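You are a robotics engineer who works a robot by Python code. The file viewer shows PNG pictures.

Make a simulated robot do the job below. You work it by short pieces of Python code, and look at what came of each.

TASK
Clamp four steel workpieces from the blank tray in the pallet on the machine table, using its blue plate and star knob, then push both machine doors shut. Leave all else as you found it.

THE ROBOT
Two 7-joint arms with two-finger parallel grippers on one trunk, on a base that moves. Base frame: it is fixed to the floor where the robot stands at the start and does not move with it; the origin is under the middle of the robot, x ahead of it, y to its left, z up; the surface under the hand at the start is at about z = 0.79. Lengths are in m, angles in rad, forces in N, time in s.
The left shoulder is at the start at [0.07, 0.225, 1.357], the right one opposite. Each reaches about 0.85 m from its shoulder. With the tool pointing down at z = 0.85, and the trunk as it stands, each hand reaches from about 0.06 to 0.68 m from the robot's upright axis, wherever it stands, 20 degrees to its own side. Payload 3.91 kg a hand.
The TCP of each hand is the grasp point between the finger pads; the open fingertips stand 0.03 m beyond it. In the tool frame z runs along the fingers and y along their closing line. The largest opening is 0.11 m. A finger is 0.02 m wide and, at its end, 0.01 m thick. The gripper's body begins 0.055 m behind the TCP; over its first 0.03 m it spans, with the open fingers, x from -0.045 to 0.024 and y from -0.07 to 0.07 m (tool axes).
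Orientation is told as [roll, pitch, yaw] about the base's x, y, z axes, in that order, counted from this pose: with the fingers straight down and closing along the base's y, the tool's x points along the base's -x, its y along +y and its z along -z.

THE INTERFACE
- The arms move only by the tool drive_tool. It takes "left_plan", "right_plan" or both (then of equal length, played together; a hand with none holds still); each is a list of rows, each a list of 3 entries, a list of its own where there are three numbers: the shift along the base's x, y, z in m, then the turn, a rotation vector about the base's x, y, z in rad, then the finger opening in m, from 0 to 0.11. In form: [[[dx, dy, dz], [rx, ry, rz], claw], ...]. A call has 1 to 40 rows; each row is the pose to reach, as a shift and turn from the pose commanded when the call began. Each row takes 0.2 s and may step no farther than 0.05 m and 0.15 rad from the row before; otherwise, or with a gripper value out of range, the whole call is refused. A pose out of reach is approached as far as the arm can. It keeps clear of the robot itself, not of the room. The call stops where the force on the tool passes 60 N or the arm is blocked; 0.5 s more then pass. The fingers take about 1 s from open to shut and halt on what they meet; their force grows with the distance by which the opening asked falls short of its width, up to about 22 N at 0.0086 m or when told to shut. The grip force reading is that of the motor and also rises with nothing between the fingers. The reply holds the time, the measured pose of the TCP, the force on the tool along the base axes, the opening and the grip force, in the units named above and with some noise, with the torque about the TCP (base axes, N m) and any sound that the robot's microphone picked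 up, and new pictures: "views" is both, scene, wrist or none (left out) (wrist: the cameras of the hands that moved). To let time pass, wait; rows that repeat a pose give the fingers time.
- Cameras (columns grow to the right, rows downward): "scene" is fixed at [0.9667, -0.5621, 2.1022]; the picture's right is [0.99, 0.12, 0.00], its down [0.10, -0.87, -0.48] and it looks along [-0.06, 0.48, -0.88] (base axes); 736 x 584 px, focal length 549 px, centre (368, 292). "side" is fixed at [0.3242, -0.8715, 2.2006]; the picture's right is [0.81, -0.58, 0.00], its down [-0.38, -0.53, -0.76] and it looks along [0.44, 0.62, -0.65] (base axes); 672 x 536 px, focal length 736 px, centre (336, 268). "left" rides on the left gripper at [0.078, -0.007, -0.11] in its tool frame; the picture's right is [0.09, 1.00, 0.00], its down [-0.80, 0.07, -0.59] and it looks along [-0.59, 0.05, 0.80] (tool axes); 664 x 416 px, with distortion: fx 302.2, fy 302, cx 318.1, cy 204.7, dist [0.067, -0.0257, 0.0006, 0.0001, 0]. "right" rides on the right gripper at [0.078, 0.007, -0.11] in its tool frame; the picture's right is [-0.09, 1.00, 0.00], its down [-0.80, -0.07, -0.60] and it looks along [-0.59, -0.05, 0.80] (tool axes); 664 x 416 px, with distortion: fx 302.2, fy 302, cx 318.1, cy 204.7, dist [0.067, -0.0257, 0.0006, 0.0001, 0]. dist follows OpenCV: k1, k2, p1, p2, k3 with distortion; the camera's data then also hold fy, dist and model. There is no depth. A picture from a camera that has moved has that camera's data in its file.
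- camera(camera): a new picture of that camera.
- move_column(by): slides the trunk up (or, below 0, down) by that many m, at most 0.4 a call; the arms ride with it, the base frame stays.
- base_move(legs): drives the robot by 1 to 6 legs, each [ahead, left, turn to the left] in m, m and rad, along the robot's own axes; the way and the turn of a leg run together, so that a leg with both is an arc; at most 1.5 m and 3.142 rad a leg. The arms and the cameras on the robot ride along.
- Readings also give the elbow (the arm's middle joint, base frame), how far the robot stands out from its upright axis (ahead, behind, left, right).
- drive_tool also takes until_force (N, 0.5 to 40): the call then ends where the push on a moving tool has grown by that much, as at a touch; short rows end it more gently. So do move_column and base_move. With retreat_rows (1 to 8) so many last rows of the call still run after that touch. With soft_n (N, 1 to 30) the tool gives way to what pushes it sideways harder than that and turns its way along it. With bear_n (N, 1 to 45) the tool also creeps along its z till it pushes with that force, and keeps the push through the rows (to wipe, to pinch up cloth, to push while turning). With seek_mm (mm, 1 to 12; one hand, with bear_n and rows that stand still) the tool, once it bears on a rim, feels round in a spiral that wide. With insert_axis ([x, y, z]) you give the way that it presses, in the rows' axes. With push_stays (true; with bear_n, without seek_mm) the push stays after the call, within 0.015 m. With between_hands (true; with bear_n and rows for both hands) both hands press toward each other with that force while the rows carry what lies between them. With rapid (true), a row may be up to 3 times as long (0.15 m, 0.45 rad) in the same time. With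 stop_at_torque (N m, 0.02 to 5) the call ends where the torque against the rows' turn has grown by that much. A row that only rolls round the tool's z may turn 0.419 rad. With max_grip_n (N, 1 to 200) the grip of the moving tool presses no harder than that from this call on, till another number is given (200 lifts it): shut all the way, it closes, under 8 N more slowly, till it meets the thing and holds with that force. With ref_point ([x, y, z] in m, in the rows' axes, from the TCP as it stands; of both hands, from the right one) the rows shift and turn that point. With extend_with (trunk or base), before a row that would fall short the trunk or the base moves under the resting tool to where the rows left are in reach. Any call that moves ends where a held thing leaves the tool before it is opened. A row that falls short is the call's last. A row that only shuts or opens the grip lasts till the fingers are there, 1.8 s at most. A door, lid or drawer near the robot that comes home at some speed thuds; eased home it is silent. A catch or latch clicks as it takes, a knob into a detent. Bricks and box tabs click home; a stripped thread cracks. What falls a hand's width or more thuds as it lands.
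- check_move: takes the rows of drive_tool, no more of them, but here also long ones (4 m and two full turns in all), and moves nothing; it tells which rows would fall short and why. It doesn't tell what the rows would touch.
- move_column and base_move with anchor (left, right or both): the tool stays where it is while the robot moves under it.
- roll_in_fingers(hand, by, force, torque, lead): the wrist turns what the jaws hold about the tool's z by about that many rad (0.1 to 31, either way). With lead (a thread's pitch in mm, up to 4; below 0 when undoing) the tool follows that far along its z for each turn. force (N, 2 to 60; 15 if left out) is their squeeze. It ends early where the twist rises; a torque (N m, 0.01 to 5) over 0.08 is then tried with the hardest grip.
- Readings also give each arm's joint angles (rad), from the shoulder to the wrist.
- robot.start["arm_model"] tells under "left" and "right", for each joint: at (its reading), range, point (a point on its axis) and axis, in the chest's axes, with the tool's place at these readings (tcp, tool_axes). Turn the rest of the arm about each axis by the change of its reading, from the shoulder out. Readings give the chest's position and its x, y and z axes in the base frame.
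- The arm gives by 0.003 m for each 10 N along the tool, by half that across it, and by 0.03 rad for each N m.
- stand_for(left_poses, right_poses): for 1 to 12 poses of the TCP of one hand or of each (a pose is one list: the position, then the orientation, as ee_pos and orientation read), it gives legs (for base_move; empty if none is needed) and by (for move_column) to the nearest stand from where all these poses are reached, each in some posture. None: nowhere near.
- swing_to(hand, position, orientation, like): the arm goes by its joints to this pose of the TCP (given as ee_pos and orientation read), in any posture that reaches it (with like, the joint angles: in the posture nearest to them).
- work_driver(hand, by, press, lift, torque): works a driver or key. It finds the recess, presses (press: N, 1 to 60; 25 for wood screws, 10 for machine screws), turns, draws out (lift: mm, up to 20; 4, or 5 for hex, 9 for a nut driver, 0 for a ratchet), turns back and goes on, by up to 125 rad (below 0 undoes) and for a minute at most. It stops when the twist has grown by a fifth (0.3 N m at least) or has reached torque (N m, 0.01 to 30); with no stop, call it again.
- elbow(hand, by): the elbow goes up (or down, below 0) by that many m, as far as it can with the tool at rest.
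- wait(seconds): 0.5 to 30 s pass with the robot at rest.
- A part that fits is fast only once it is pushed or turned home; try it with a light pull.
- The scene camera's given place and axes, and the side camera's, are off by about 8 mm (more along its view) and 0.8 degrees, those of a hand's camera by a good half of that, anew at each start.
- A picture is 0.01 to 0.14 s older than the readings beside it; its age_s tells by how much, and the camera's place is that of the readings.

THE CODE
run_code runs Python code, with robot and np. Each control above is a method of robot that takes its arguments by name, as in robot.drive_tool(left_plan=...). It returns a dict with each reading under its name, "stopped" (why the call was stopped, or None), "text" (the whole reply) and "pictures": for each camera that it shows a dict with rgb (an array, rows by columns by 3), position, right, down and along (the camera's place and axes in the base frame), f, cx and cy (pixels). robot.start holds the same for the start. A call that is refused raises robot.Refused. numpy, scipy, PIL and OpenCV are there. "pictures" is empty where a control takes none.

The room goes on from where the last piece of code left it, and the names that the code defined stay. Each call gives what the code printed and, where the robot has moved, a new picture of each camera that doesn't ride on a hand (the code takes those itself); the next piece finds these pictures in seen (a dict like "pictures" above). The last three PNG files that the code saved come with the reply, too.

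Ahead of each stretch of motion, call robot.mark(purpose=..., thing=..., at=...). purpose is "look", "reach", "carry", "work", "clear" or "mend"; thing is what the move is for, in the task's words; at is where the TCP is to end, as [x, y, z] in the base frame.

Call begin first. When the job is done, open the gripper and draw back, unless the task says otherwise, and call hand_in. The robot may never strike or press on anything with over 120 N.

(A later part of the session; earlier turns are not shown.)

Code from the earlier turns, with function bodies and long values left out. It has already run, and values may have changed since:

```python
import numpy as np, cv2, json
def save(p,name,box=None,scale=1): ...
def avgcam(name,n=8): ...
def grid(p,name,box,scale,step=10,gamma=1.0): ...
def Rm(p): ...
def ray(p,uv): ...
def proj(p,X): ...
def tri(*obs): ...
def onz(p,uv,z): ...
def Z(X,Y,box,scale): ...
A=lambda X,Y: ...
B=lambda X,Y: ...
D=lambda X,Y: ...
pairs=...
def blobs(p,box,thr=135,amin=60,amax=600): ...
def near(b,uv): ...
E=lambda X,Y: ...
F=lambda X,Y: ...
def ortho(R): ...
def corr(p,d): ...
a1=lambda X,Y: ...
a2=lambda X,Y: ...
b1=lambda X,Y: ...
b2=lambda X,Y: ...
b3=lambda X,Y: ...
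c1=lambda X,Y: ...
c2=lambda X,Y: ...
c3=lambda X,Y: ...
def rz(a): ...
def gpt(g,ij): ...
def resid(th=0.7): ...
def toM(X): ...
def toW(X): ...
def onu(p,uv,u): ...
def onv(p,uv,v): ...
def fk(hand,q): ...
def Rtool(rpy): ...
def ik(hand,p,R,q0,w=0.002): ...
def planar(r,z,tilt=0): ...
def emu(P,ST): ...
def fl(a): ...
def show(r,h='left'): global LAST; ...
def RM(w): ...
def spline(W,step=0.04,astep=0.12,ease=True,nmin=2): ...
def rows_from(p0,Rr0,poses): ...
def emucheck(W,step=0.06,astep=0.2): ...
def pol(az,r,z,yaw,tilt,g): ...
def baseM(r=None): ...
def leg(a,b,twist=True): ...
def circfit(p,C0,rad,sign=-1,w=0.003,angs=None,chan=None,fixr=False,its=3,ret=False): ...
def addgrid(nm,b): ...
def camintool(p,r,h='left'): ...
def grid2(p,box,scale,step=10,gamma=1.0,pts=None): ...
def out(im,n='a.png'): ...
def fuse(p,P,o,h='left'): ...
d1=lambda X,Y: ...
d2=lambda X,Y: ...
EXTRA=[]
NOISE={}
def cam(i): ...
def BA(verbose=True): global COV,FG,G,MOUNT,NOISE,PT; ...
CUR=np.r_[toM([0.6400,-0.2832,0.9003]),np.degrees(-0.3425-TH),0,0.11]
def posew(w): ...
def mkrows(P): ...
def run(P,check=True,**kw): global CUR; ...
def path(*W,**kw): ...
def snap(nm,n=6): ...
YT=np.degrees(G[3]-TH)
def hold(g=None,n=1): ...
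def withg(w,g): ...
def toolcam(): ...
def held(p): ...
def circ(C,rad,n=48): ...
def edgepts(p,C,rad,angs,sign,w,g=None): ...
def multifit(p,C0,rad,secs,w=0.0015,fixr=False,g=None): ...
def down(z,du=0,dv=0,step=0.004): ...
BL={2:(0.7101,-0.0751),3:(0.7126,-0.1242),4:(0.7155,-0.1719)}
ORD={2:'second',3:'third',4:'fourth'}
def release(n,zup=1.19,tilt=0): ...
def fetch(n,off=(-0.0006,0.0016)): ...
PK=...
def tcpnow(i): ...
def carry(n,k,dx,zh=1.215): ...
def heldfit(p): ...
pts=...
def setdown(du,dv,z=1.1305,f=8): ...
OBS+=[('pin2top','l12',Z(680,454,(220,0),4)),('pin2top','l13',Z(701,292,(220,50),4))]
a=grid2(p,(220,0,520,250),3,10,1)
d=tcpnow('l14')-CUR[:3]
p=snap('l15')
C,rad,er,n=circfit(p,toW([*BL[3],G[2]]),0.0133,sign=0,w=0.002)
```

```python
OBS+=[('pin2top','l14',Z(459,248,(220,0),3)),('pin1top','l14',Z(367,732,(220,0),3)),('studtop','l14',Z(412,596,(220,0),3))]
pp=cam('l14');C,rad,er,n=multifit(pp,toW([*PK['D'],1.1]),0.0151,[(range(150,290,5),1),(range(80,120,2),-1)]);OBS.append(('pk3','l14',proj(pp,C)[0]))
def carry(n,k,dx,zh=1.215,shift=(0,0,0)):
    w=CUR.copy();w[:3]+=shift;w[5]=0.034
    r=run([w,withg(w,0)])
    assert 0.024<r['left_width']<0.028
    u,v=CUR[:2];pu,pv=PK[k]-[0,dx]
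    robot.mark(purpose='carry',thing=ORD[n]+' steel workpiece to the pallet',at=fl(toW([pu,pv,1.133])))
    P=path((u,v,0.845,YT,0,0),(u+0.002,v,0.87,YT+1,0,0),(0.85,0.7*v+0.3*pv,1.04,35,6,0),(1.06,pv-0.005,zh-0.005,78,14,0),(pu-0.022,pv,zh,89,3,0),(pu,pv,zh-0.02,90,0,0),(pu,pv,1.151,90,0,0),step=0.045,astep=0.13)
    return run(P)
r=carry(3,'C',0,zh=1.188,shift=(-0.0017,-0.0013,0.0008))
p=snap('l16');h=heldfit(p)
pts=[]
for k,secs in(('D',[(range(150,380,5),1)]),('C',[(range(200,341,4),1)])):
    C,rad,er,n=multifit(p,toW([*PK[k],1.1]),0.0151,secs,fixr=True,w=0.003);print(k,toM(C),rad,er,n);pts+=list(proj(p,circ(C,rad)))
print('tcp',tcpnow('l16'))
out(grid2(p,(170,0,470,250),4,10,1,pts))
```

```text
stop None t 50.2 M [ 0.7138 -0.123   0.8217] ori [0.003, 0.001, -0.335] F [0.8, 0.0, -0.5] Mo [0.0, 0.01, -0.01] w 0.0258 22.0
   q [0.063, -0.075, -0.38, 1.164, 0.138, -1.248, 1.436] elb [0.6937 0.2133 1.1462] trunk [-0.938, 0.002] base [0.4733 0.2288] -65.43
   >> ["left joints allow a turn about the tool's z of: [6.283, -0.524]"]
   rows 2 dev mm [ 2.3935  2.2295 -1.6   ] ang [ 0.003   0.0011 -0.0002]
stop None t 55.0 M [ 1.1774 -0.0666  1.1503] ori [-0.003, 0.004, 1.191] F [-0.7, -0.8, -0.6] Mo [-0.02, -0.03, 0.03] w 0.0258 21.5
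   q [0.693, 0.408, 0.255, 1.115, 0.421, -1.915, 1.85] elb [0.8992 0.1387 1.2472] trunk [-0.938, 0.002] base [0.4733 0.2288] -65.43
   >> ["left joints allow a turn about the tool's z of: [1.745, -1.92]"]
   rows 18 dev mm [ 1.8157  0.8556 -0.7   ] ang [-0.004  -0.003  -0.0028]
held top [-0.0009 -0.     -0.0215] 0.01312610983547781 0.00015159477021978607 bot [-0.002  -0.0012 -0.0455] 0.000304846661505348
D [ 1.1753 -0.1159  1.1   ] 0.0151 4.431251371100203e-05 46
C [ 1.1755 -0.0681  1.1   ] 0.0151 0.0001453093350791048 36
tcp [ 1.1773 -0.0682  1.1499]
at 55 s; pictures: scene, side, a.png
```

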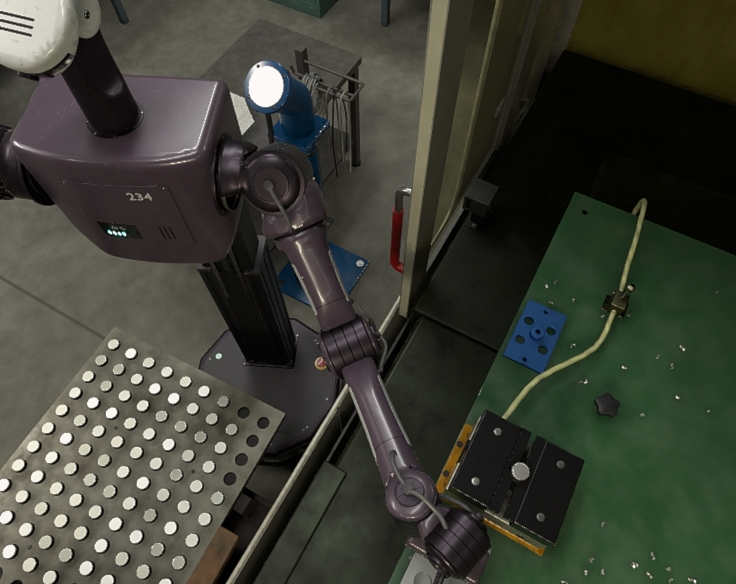

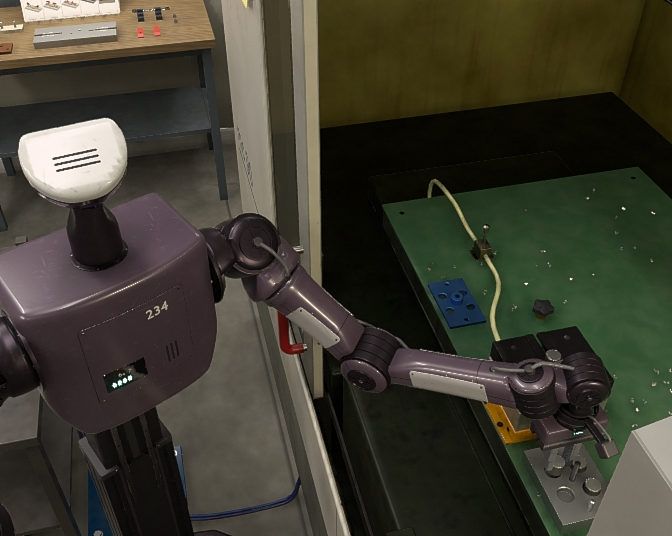

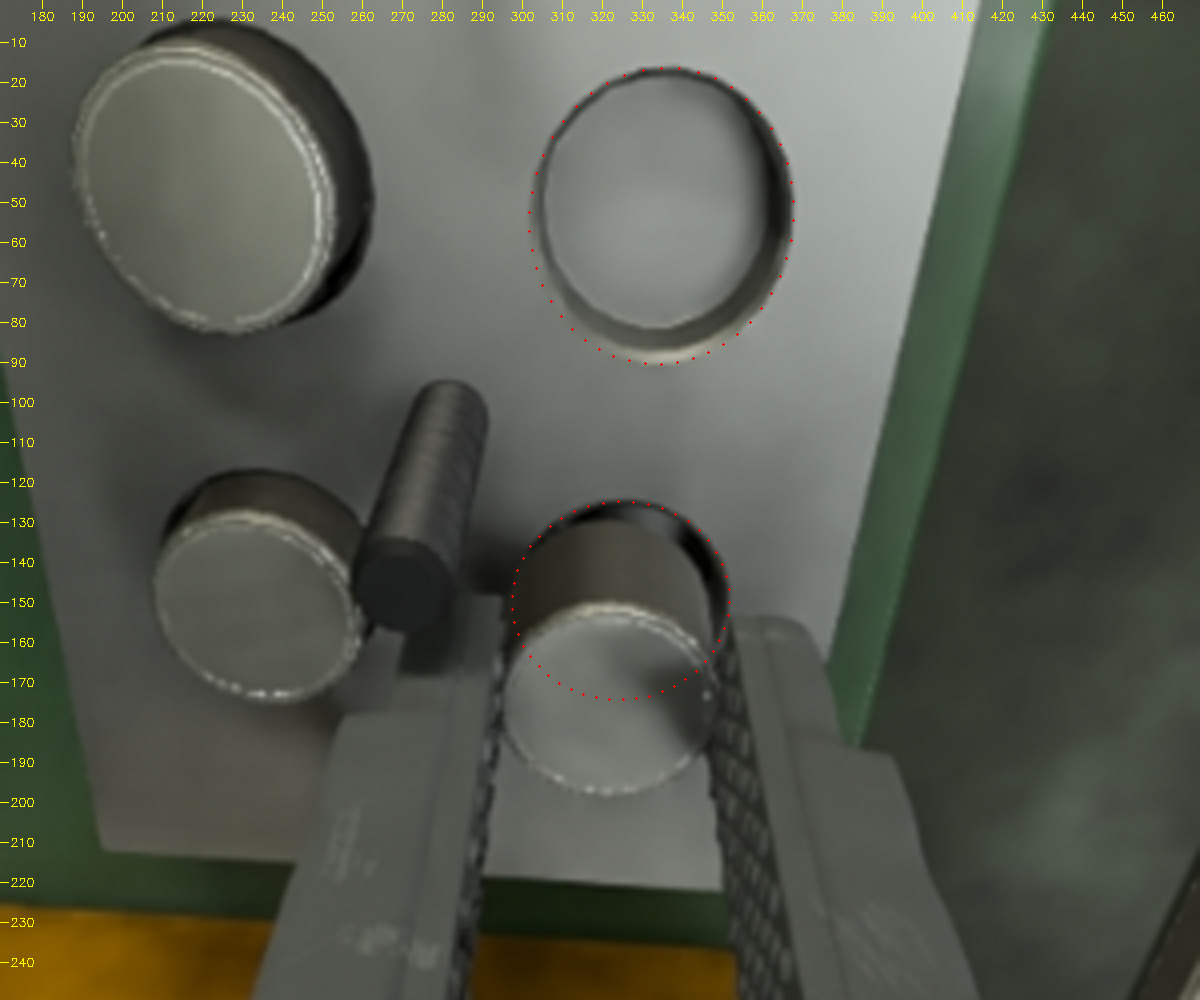

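```python
C,rad,er,n=multifit(p,toW([*PK['D'],1.1]),0.0151,[(range(150,380,5),1)]);OBS.append(('pk3','l16',proj(p,C)[0]))
OBS+=[('studtop','l16',Z(402,595,(170,0),4)),('pal_c2','l16',Z(103,849,(170,0),4))]
r=setdown(-0.0017,0.0012,z=1.131)
p=snap('l17');heldfit(p);out(grid2(p,(170,50,470,250),3,10,1))
```

```text
stop None t 56.8 M [ 1.175  -0.0651  1.132 ] ori [-0.003, 0.004, 1.191] F [0.5, 1.3, 3.1] Mo [0.07, 0.0, -0.01] w 0.0258 21.6
   q [0.67, 0.391, 0.269, 1.107, 0.428, -1.88, 1.841] elb [0.8894 0.1406 1.2414] trunk [-0.938, 0.002] base [0.4733 0.2288] -65.43
   >> ["left joints allow a turn about the tool's z of: [1.92, -1.92]"]
   rows 7 dev mm [1.0884 1.1683 1.    ] ang [-0.004  -0.003  -0.0028]
held top [-0.0009 -0.0001 -0.0215] 0.013314364395315442 0.0001227176639721451 bot [ 0.0015  0.0001 -0.0455] 0.00015566875912904204
at 57 s; pictures: scene, side, a.png
```

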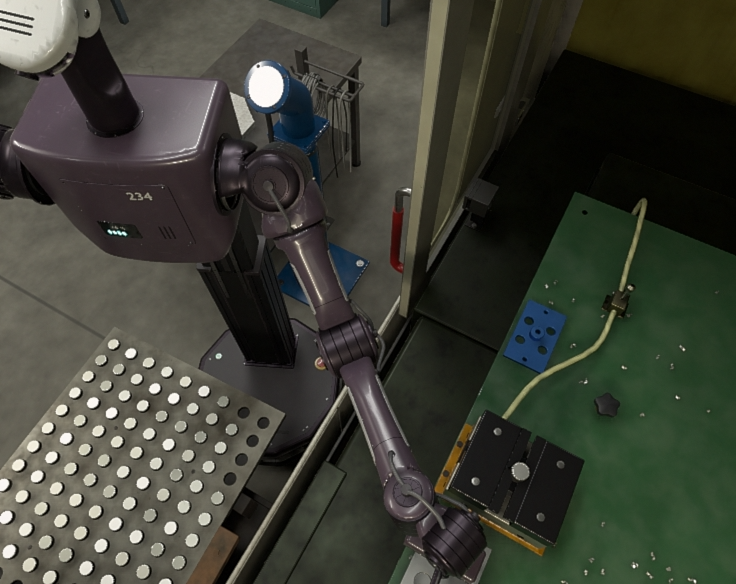

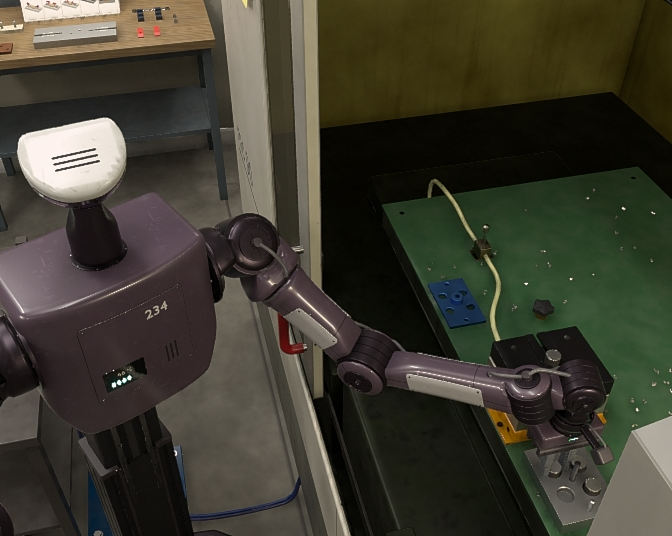

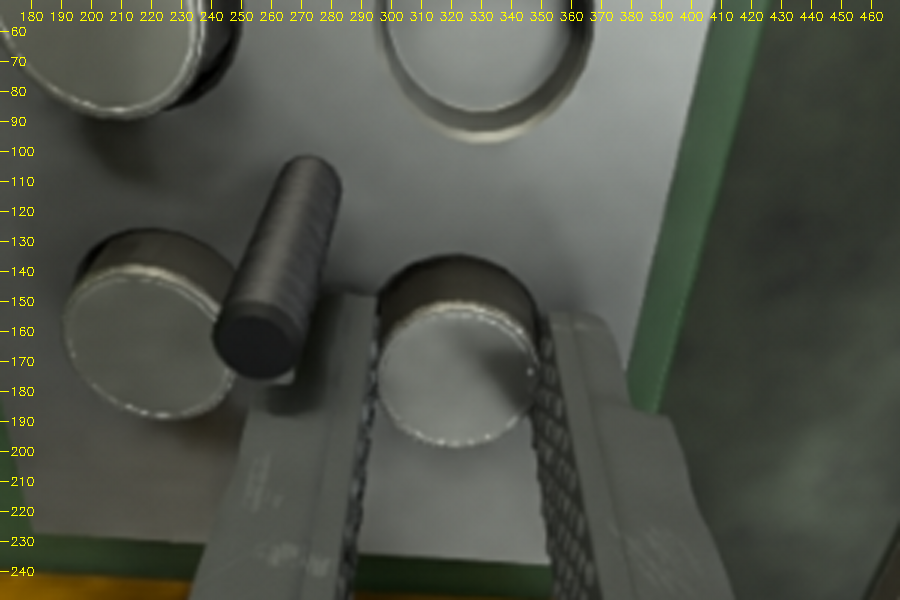

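```python
OBS+=[('studtop','l17',Z(255,347,(170,50),3))]
CUR[:3]+=[0.0011,0.0006,-0.0012]
r=release(3,zup=1.178)
p=snap('l18');a=grid2(p,(170,0,470,250),3,10,1)
r=fetch(4,off=(0.0007,0.0))
p=snap('l19')
C,rad,er,n=circfit(p,toW([*BL[4],G[2]]),0.0133,sign=0,w=0.002);rel=toM(C)-tcpnow('l19');print(toM(C),rad,er,'rel',rel)
out(np.hstack([a,grid2(p,(170,0,470,250),3,10,1)]))
```

```text
stop None t 59.8 M [ 1.174  -0.0657  1.1793] ori [-0.001, 0.002, 1.191] F [0.0, 0.5, 0.9] Mo [-0.01, -0.05, 0.04] w 0.0397 0.0
   q [0.712, 0.436, 0.225, 1.161, 0.428, -1.991, 1.852] elb [0.9055 0.1409 1.2553] trunk [-0.939, 0.001] base [0.4733 0.2288] -65.43
   >> ["left joints allow a turn about the tool's z of: [1.745, -1.396]"]
   rows 4 dev mm [-0.9607 -0.0226  1.3   ] ang [-0.002  -0.001  -0.0028]
stop None t 64.6 M [ 0.7165 -0.1709  0.8226] ori [0.0, -0.002, -0.329] F [-0.2, 0.1, -0.1] Mo [0.01, 0.02, 0.01] w 0.0397 0.1
   q [0.232, -0.136, -0.365, 0.946, 0.12, -1.206, 1.461] elb [0.697  0.1611 1.1593] trunk [-0.939, 0.001] base [0.4733 0.2288] -65.43
   >> ["left joints allow a turn about the tool's z of: [6.283, 0.0]"]
   rows 18 dev mm [0.3404 0.973  0.1   ] ang [ 0.0001 -0.002   0.0058]
[ 0.7166 -0.1706  0.8004] 0.013539105406212075 0.00011440839533351146 rel [ 0.     -0.0003 -0.0218]
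at 65 s; pictures: scene, side, a.png
```

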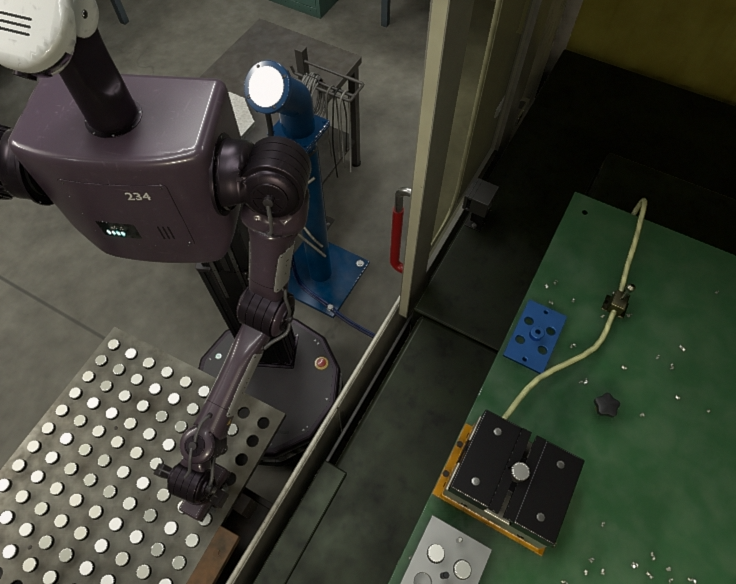

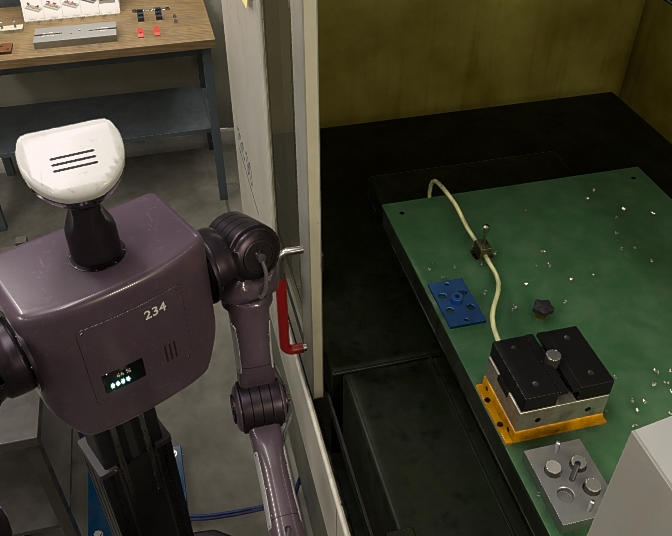

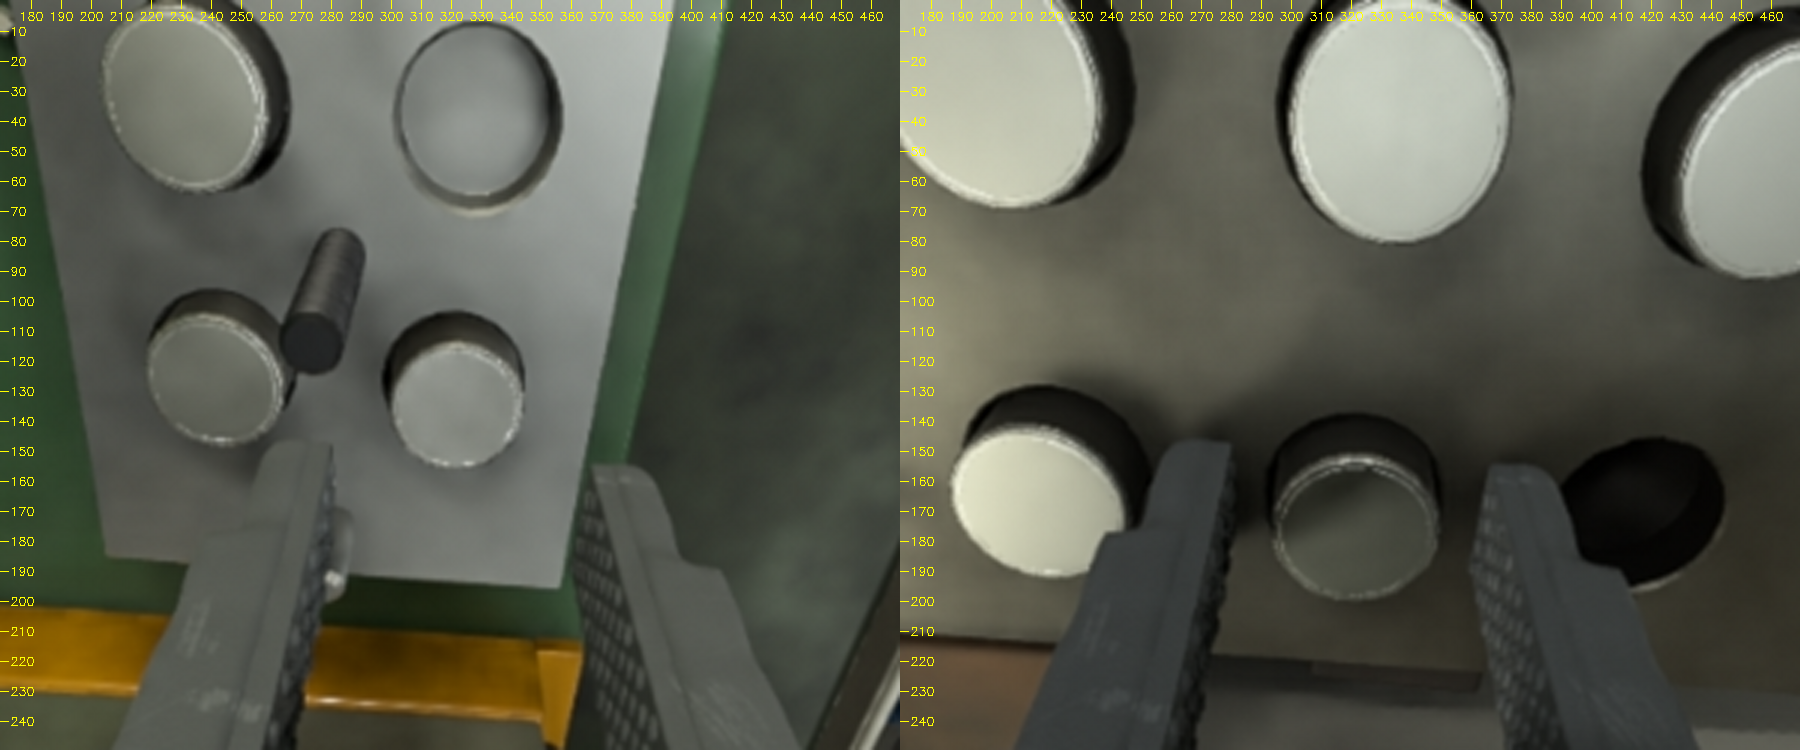

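```python
OBS+=[('studtop','l18',Z(309,348,(170,0),3)),('pal_c2','l18',Z(107,555,(170,0),3)),('pal_c1','l18',Z(560,587,(170,0),3))]
r=carry(4,'D',0,zh=1.195)
p=snap('l20');h=heldfit(p)
pts=[]
for k,secs in(('D',[(range(195,346,4),1)]),):
    C,rad,er,n=multifit(p,toW([*PK[k],1.1]),0.0151,secs,fixr=True,w=0.003);print(k,toM(C),rad,er,n);pts+=list(proj(p,circ(C,rad)))
print('tcp',tcpnow('l20'))
out(grid2(p,(170,0,470,250),4,10,1,pts))
```

```text
stop None t 65.8 M [ 0.7168 -0.1707  0.8228] ori [0.004, -0.001, -0.338] F [0.1, -0.3, -0.5] Mo [-0.02, 0.03, 0.01] w 0.0263 22.0
   q [0.234, -0.134, -0.367, 0.944, 0.117, -1.21, 1.456] elb [0.7022 0.1613 1.1591] trunk [-0.939, 0.001] base [0.4733 0.2288] -65.43
   >> ["left joints allow a turn about the tool's z of: [6.283, 0.0]"]
   rows 2 dev mm [0.5825 1.1764 0.3   ] ang [ 0.004  -0.0008 -0.0032]
stop None t 70.5 M [ 1.1751 -0.1144  1.1526] ori [0.001, 0.0, 1.194] F [0.4, -0.7, -1.5] Mo [-0.01, -0.02, -0.02] w 0.0263 21.9
   q [0.84, 0.375, 0.171, 0.93, 0.445, -1.847, 1.885] elb [0.8982 0.1059 1.2724] trunk [-0.939, 0.001] base [0.4733 0.2288] -65.43
   >> ["left joints allow a turn about the tool's z of: [1.92, -1.92]"]
   rows 18 dev mm [-0.1507  0.9653  1.6   ] ang [-0.      0.001   0.0002]
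held top [-0.0004 -0.0006 -0.0215] 0.013113736064749854 0.0004304372871902504 bot [-0.0001 -0.0011 -0.0455] 0.00016090230031658506
D [ 1.1755 -0.1158  1.1   ] 0.0151 0.0001261214512050723 38
tcp [ 1.1749 -0.1149  1.1522]
at 70 s; pictures: scene, side, a.png
```

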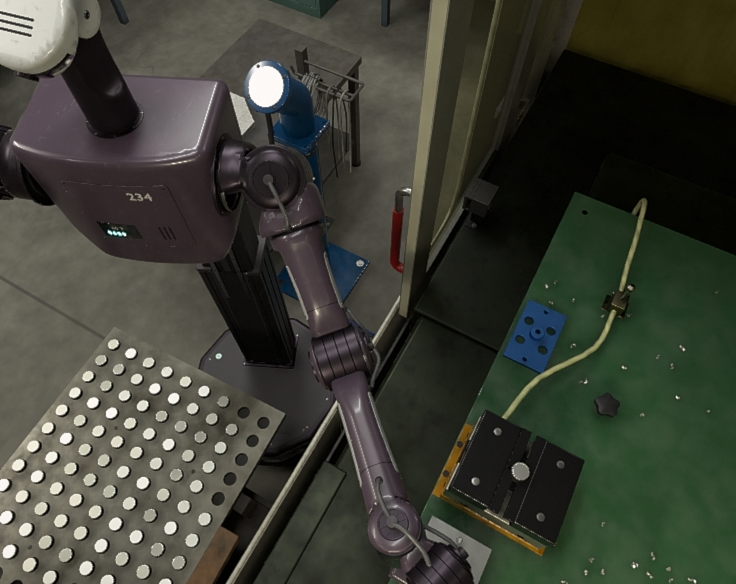

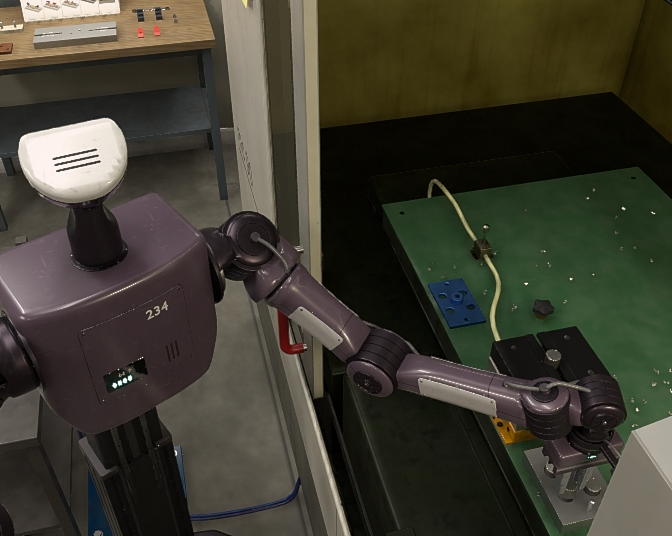

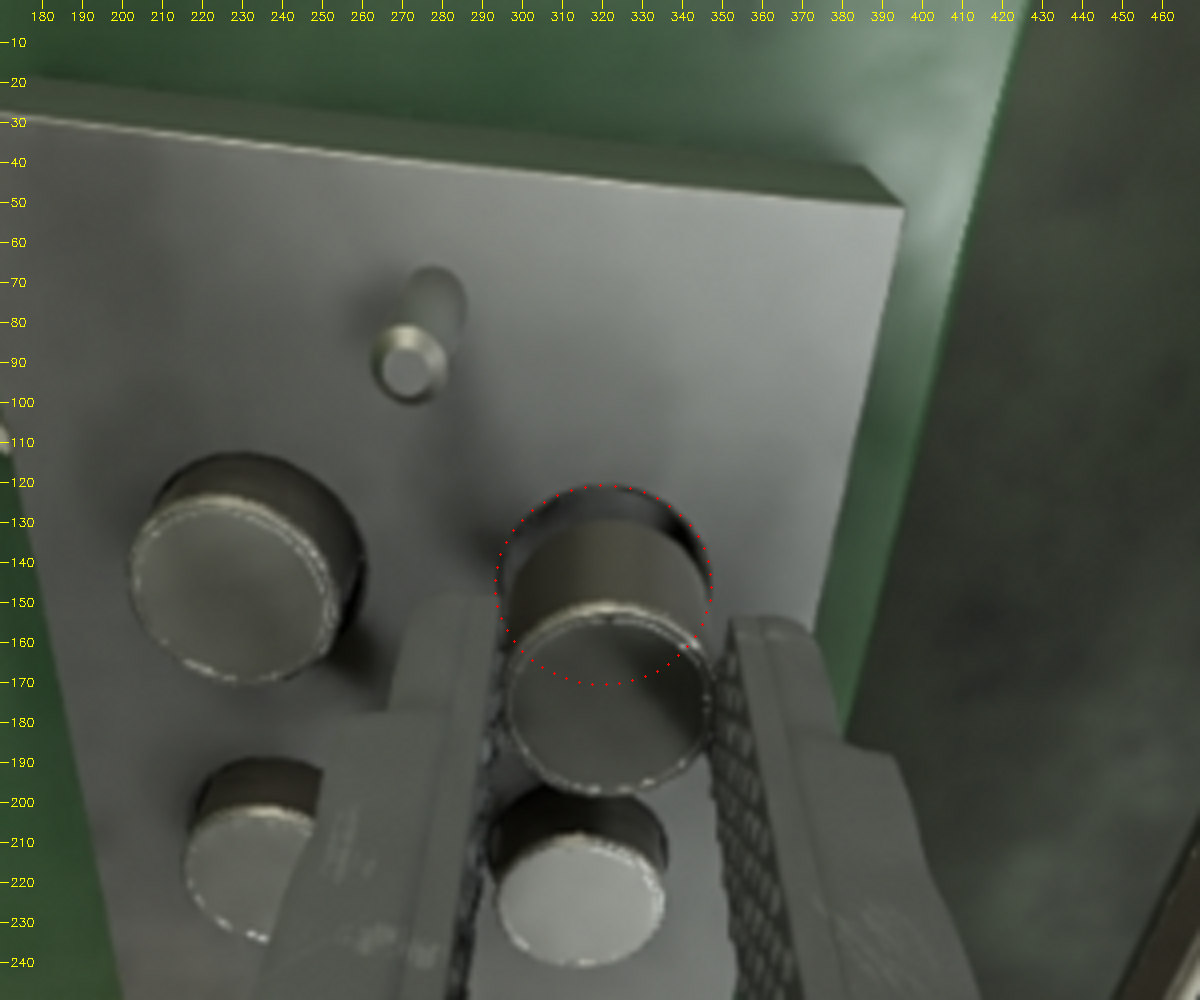

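```python
OBS+=[('pin2top','l20',Z(406,372,(170,0),4))]
r=setdown(0.0003,0.0,z=1.1305)
p=snap('l21');heldfit(p);out(grid2(p,(170,50,470,250),3,10,1))
BA();resid(1.0)
for k in('pk1','pk2','pk3','pk4','studtop','pin1top','pin2top','boss','plh1','plh2','pl1','pl2','pl3','thole'): print(k,toM(PT[k]))
sc,sd=cam('sc'),cam('sd')
print('knob',toM(tri((sc,pairs['knob'][0]),(sd,pairs['knob'][1]))[0]))
for nm,u,v in [('vise NL',(486,411),(493,341.5)),('vise FL',(584,460),(576,327)),('vise NR',(450,487),(525,398.5)),('vise FR',(555,545),(613,379)),('vise wp',(520,471),(553,355)),('lever',(631,287),(486,227))]:
    X,e=tri((sc,u),(sd,v));print(nm,toM(X),e)
```

```text
stop None t 72.2 M [ 1.1744 -0.114   1.1328] ori [0.001, 0.0, 1.194] F [1.6, 2.0, 0.8] Mo [0.08, -0.03, -0.01] w 0.0263 21.9
   q [0.831, 0.361, 0.19, 0.894, 0.447, -1.796, 1.878] elb [0.8963 0.1083 1.2706] trunk [-0.939, 0.001] base [0.4733 0.2288] -65.43
   >> ["left joints allow a turn about the tool's z of: [2.094, -1.92]"]
   rows 7 dev mm [-1.1732  1.4321  2.3   ] ang [-0.      0.001   0.0002]
held top [-0.0007 -0.0001 -0.0215] 0.01344193605123889 0.00023298247266888544 bot [ 0.0002 -0.0026 -0.0455] 0.0004031058710869586
rms 0.5106993606836501 2.4699726317294566
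scene [-0.0014  0.0012 -0.0043 -0.0026 -0.0054 -0.0079] [0.0014 0.0013 0.0018 0.0009 0.0011 0.001 ]
side [-0.0005 -0.0025 -0.0071 -0.0045  0.0047  0.0009] [0.0025 0.0024 0.0025 0.0014 0.0015 0.0013]
left [-0.0002 -0.0031  0.006  -0.0035 -0.0044  0.002 ] [0.0002 0.0006 0.0012 0.0013 0.0011 0.001 ]
right [-0.0011 -0.0011  0.0033 -0.0065  0.0106  0.0009] [0.0002 0.0006 0.0013 0.0011 0.0011 0.001 ]
G [ 0.6659 -0.2406  0.7999 -0.3353  0.0565  0.0485] -19.20938891141398 [0.0004 0.0003 0.0013 0.001  0.0001 0.    ]
FG [0.0097 0.0557 0.0295]
sc [0.1879 0.1499] 0.8591670519188348
r0 [0.2273 0.2515] 0.7888450924203028
l0 [0.2337 0.2778] 0.40392277426094836
r1 [0.1558 0.1801] 0.3635332921263057
r2 [0.1537 0.1666] 0.4075108258034632
r3 [0.1222 0.1492] 0.4463354366496297
l3 [0.5812 0.7345] 1.038626880922095
pk1 [ 1.1754 -0.0667  1.098 ]
pk2 [ 1.2234 -0.0669  1.098 ]
pk3 [ 1.1752 -0.1148  1.0981]
pk4 [ 1.223  -0.115   1.0978]
studtop [ 1.1991 -0.0909  1.1478]
pin1top [ 1.1989 -0.0308  1.1242]
pin2top [ 1.1987 -0.1507  1.1255]
boss [1.1805 0.3999 1.0939]
plh1 [1.1808 0.4603 1.0785]
plh2 [1.1802 0.3398 1.0785]
pl1 [1.1384 0.471  1.0784]
pl2 [1.2225 0.4708 1.0784]
pl3 [1.1384 0.327  1.0784]
thole [1.17   0.7548 1.07  ]
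knob [1.3475 0.3168 1.0994]
vise NL [1.1487 0.1609 1.1978] [0.0011, 0.0011]
vise FL [1.3214 0.1633 1.1925] [0.0009, 0.0009]
vise NR [1.1471 0.0201 1.1985] [0.001, 0.001]
vise FR [1.3195 0.0212 1.1991] [0.0019, 0.0019]
vise wp [1.2335 0.0921 1.2112] [0.0001, 0.0001]
lever [1.305  0.5477 1.1525] [0.0004, 0.0004]
at 73 s; pictures: scene, side, a.png
```

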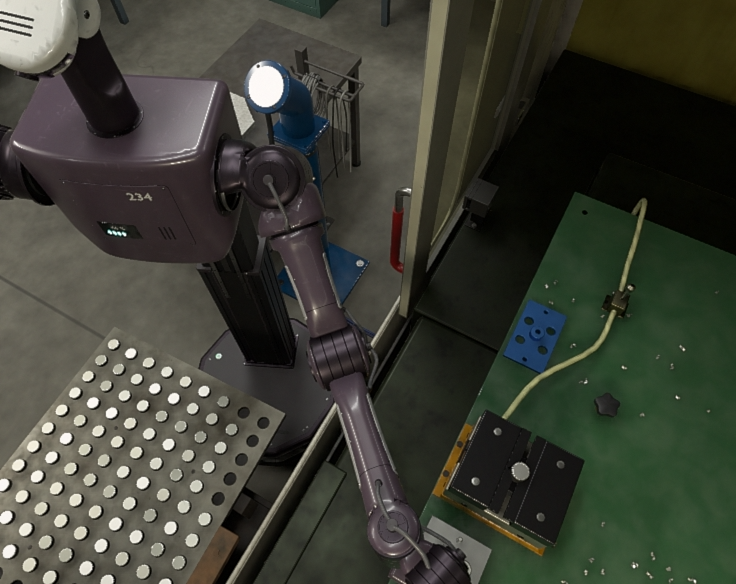

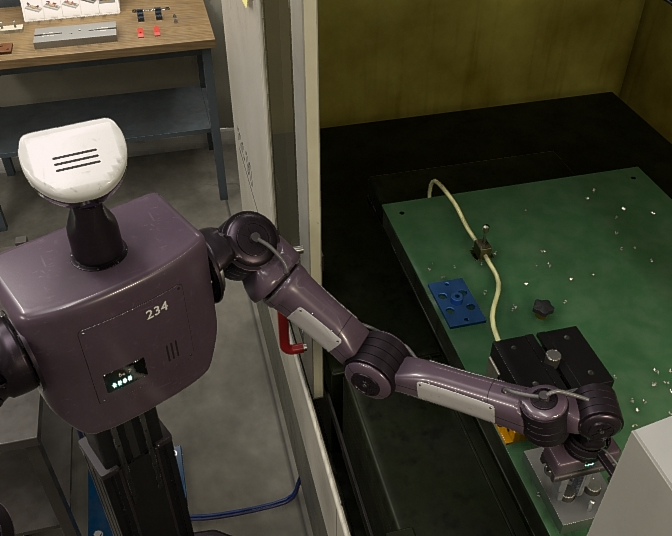

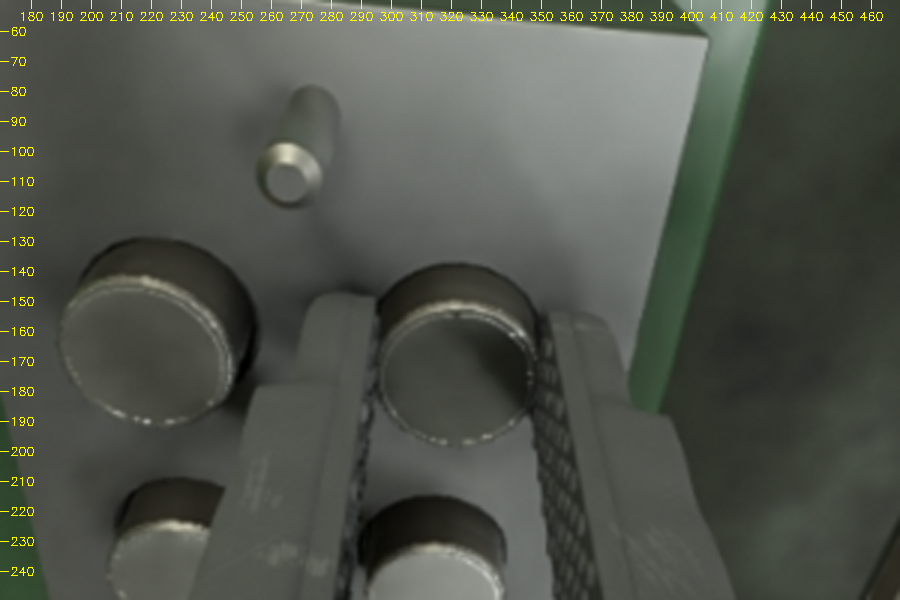

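```python
CUR[:3]+=[0,0.0006,0.0008]
r=release(4,zup=1.195)
p=snap('l22');a=grid2(p,(170,0,470,250),3,10,1)
robot.mark(purpose='reach',thing='blue plate',at=fl(toW([1.1805,0.400,1.111])))
P=path(pol(-34,0.628,1.255,90,0,0.04),pol(-17,0.632,1.268,90,1,0.045),pol(0,0.60,1.235,90,6,0.05),pol(11,0.53,1.178,90,11,0.05),(1.183,0.396,1.14,90,6,0.05),step=0.045)
r=run(P)
p=snap('l23');out(a,'b.png');out(grid2(p,(120,0,520,280),4,10,0.8))
```

```text
stop None t 75.0 M [ 1.1756 -0.1163  1.1957] ori [0.001, -0.002, 1.196] F [0.0, -0.9, 0.3] Mo [0.01, 0.01, -0.01] w 0.0402 0.0
   q [0.892, 0.41, 0.119, 0.958, 0.452, -1.939, 1.888] elb [0.9095 0.1045 1.2875] trunk [-0.939, 0.001] base [0.4733 0.2288] -65.43
   >> ["left joints allow a turn about the tool's z of: [1.92, -1.92]"]
   rows 5 dev mm [-0.0302 -1.5117  0.7   ] ang [0.002  0.001  0.0022]
stop None t 78.8 M [1.182  0.3967 1.1386] ori [-0.102, -0.031, 1.19] F [-0.3, -0.1, 0.2] Mo [-0.02, 0.04, 0.0] w 0.0489 0.0
   q [0.002, 0.452, 1.337, 1.607, 0.255, -1.953, 1.121] elb [0.844  0.3147 1.1827] trunk [-0.939, 0.001] base [0.4733 0.2288] -65.43
   >> ["left joints allow a turn about the tool's z of: [0.698, -2.094]"]
   rows 17 dev mm [-1.0216  0.6709 -1.4   ] ang [ 0.0027 -0.0012 -0.0053]
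at 79 s; pictures: scene, side, b.png, a.png
```

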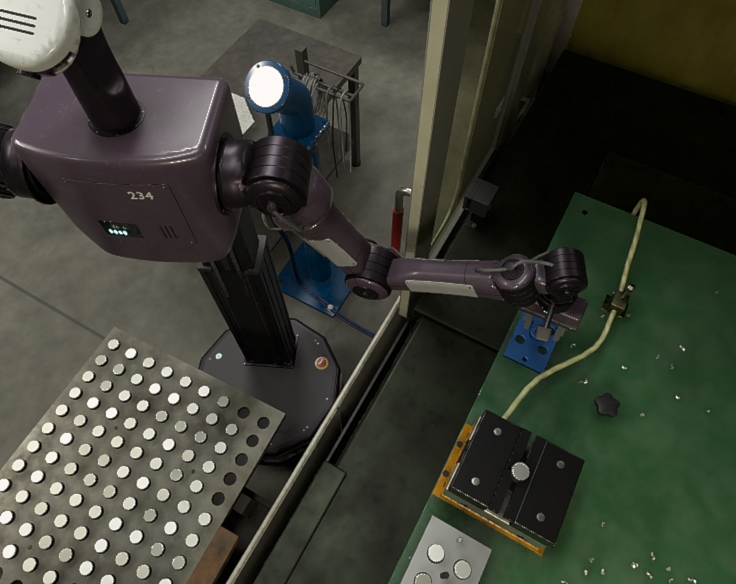

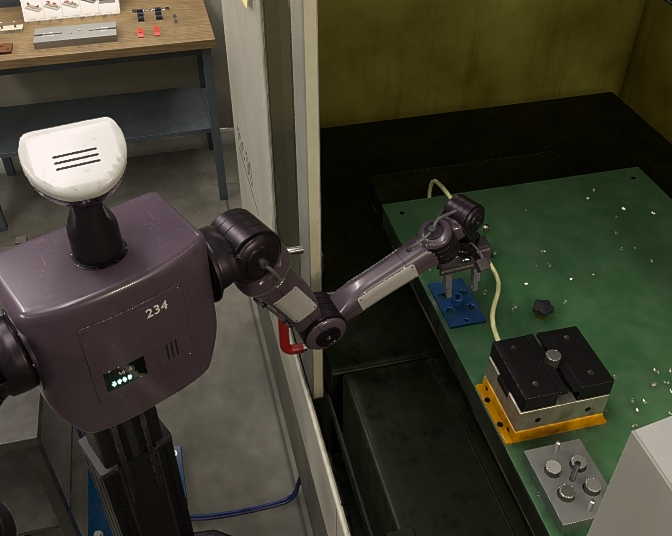

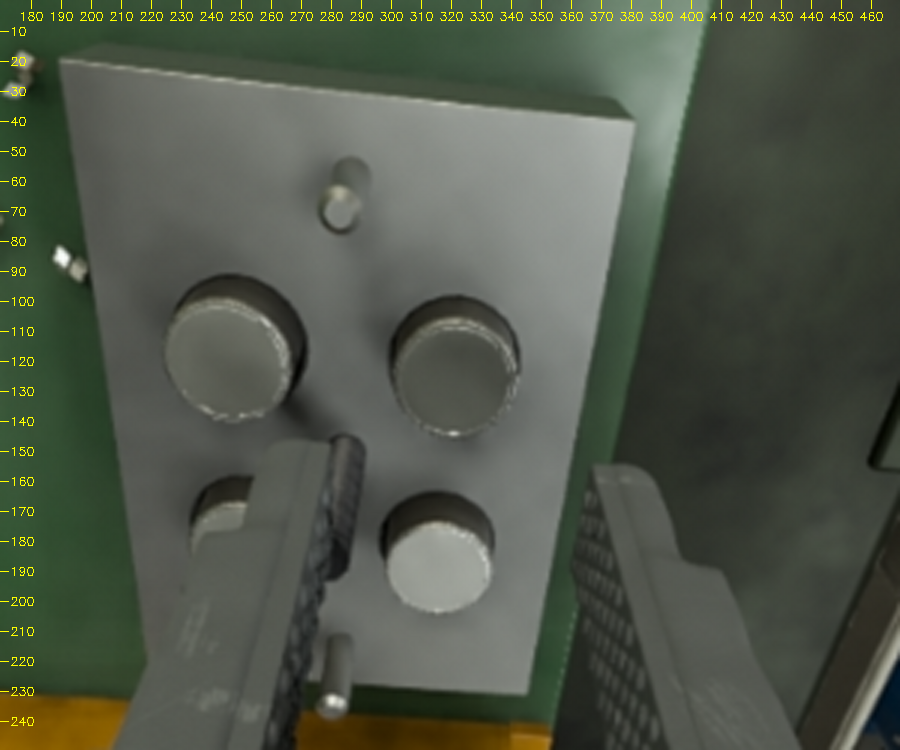

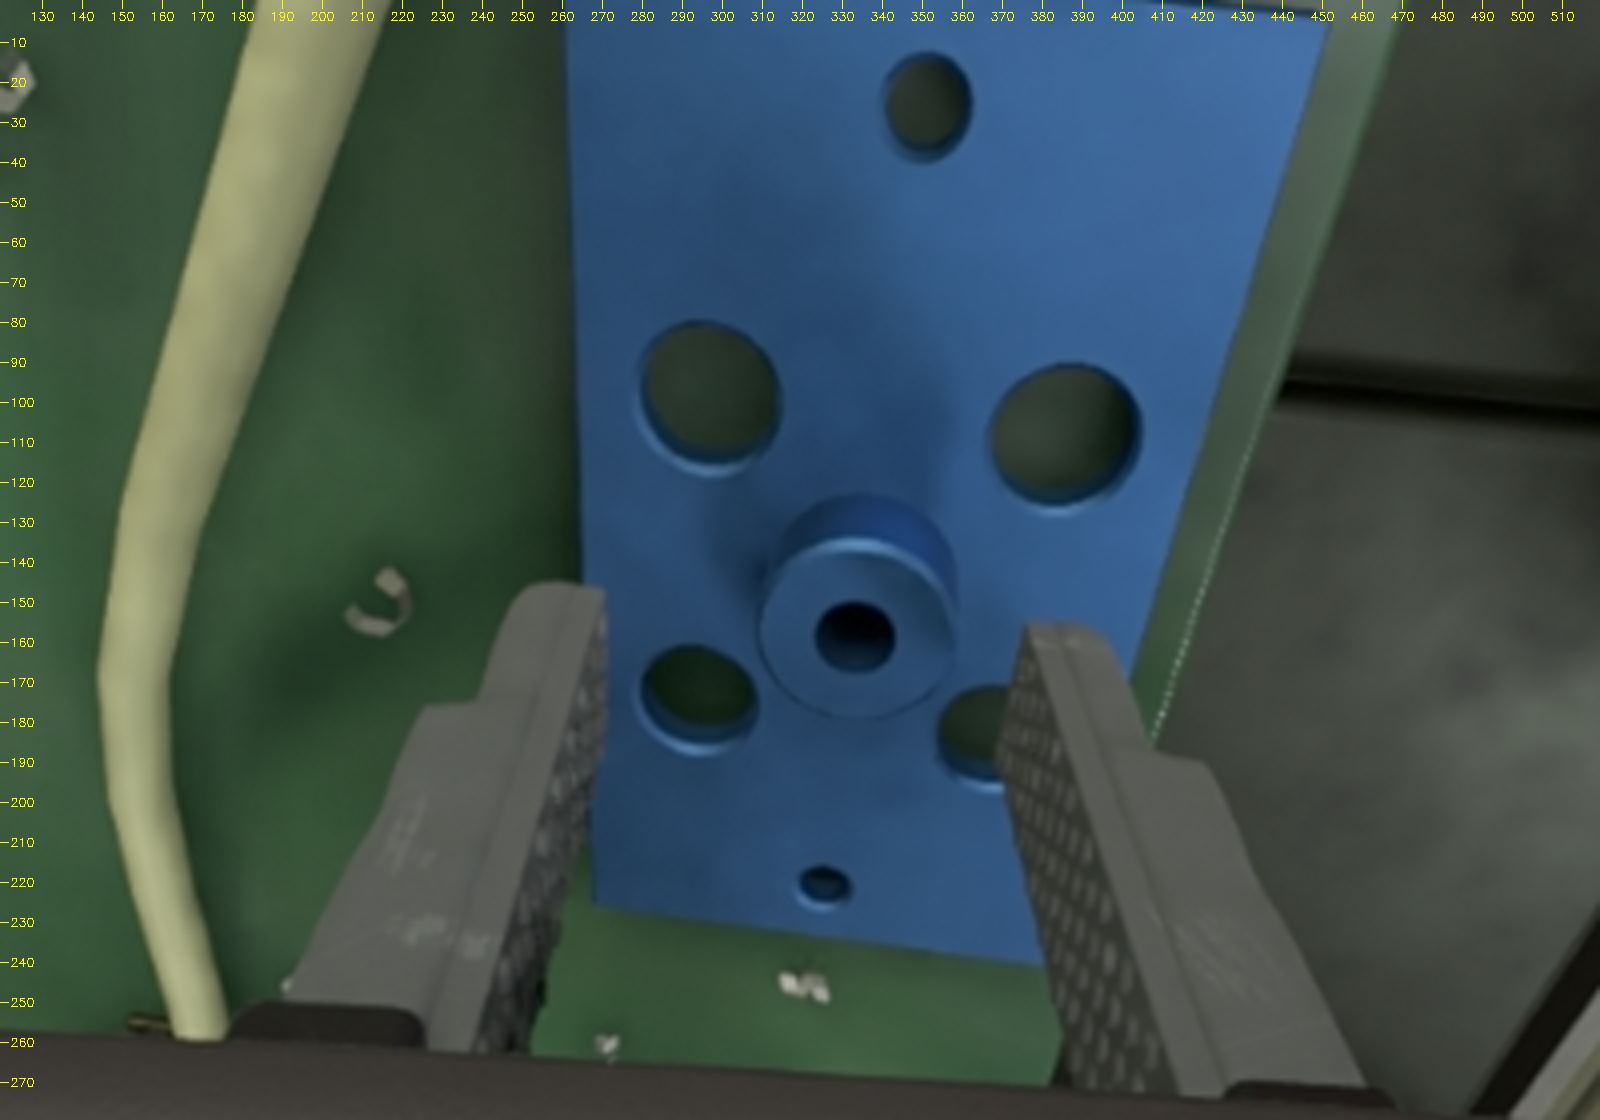

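```python
H=lambda X,Y:Z(X,Y,(120,0),4)
OBS+=[('pin2top','l22',Z(340,214,(170,0),3)),('pin1top','l22',Z(332,708,(170,0),3)),('pal_c1','l22',Z(528,694,(170,0),3)),('pin2top','l21',Z(288,181,(170,50),3))]
new=[('plh2',H(927,107)),('plh1',H(823,888)),('boss',H(855,637)),('pl2',H(594,904)),('plH4',H(708,401)),('plH3',H(1063,443))]
for k,uv in new: print(k,toM(onz(p,uv,PT[k][2])),toM(PT[k]))
OBS+=[(k,'l23',uv) for k,uv in new]
EXTRA.append(lambda D_:[(np.linalg.norm(D_['plh1']-D_['plh2'])-np.linalg.norm(D_['pin1top']-D_['pin2top']))/0.0003,(D_['pin1top'][2]-D_['pin2top'][2])/0.0003])
BA();resid(0.8)
for k in('pk1','studtop','pin1top','pin2top','boss','plh1','plh2','pl1','pl2','pl3','thole'): print(k,toM(PT[k]))
p=cam('l23');print(NOISE['l23'],tcpnow('l23'),CUR)
print(circfit(p,PT['boss'],0.0055,sign=1,w=0.002))
print(circfit(p,PT['plh2'],0.005,sign=1,w=0.002,chan=p['rgbf'][:,:,2]))
```

```text
plh2 [1.1795 0.3391 1.0785] [1.1802 0.3398 1.0785]
plh1 [1.1803 0.4587 1.0785] [1.1808 0.4603 1.0785]
boss [1.18   0.3991 1.0939] [1.1805 0.3999 1.0939]
pl2 [1.2218 0.4698 1.0784] [1.2225 0.4708 1.0784]
plH4 [1.2036 0.375  1.0785] [1.2045 0.3753 1.0785]
plH3 [1.156  0.3752 1.0786] [1.1563 0.3755 1.0786]
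rms 0.5107001804178504 2.500119159269669
scene [-0.0007  0.0017 -0.0032 -0.0025 -0.0061 -0.008 ] [0.0012 0.0011 0.0014 0.0008 0.0009 0.0008]
side [-0.0001 -0.0026 -0.0061 -0.0049  0.0045  0.0012] [0.0022 0.0023 0.002  0.0013 0.0013 0.0011]
left [-0.0002 -0.0032  0.0065 -0.0034 -0.0043  0.0017] [0.0002 0.0006 0.0011 0.0012 0.001  0.0009]
right [-0.0011 -0.0011  0.0038 -0.0063  0.0109  0.0008] [0.0002 0.0006 0.0012 0.001  0.0011 0.0009]
G [ 0.666  -0.2406  0.7996 -0.335   0.0565  0.0485] -19.19312692100239 [0.0004 0.0003 0.0012 0.0009 0.0001 0.    ]
FG [0.0097 0.0556 0.0296]
sc [0.1887 0.1499] 0.869734554599777
r0 [0.2268 0.2517] 0.7850409703055732
l0 [0.2317 0.2769] 0.4071644073342924
r1 [0.1551 0.1802] 0.3661064376163239
r2 [0.1535 0.166 ] 0.40704332958285505
r3 [0.1203 0.1485] 0.44063830157133665
l3 [0.5756 0.7391] 1.0463740307718155
pk1 [ 1.1754 -0.0665  1.0975]
studtop [ 1.1991 -0.0907  1.1474]
pin1top [ 1.199  -0.031   1.1245]
pin2top [ 1.1987 -0.1504  1.1247]
boss [1.1804 0.3996 1.0935]
plh1 [1.1806 0.459  1.0785]
plh2 [1.1798 0.3395 1.0783]
pl1 [1.1382 0.4706 1.0782]
pl2 [1.2221 0.4703 1.0782]
pl3 [1.1382 0.3268 1.0782]
thole [1.1697 0.7539 1.0699]
[-0.0003  0.0002 -0.     -0.0002 -0.0002 -0.0001] [1.1822 0.3955 1.1393] [ 1.183  0.396  1.14  90.     6.     0.05 ]
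(array([ 1.2446, -0.0628,  1.0935]), np.float64(0.005583783496316427), 3.944875234465671e-05, 72)
(array([ 1.2217, -0.1187,  1.0783]), np.float64(0.004989704227146118), 0.00016434666908691402, 72)
at 79 s; pictures: none, as the robot has not moved
```

```python
r=run(path((1.1808,0.3996,1.1108,90,0,0.044),step=0.015,astep=0.05))
p=snap('l24');C=circfit(p,PT['boss'],0.0055,sign=1,w=0.003);print(toM(C[0]),C[1:],'rel',toM(C[0])-tcpnow('l24'))
out(grid2(p,(170,0,470,280),3,10,0.8))
```

```text
stop None t 80.3 M [1.1812 0.3987 1.1113] ori [0.003, 0.001, 1.192] F [1.0, -1.0, -0.1] Mo [0.02, -0.01, 0.0] w 0.0442 0.1
   q [0.014, 0.48, 1.34, 1.482, 0.248, -1.967, 1.11] elb [0.8488 0.3207 1.1839] trunk [-0.939, 0.001] base [0.4733 0.2288] -65.43
   >> ["left joints allow a turn about the tool's z of: [0.698, -2.094]"]
   rows 5 dev mm [ 0.3685 -0.8836  0.5   ] ang [-0.001   0.003  -0.0018]
[1.1804 0.3994 1.0935] (np.float64(0.005661939682756073), 3.929179072133726e-05, 72) rel [-0.0008  0.0009 -0.0183]
at 80 s; pictures: scene, side, a.png
```

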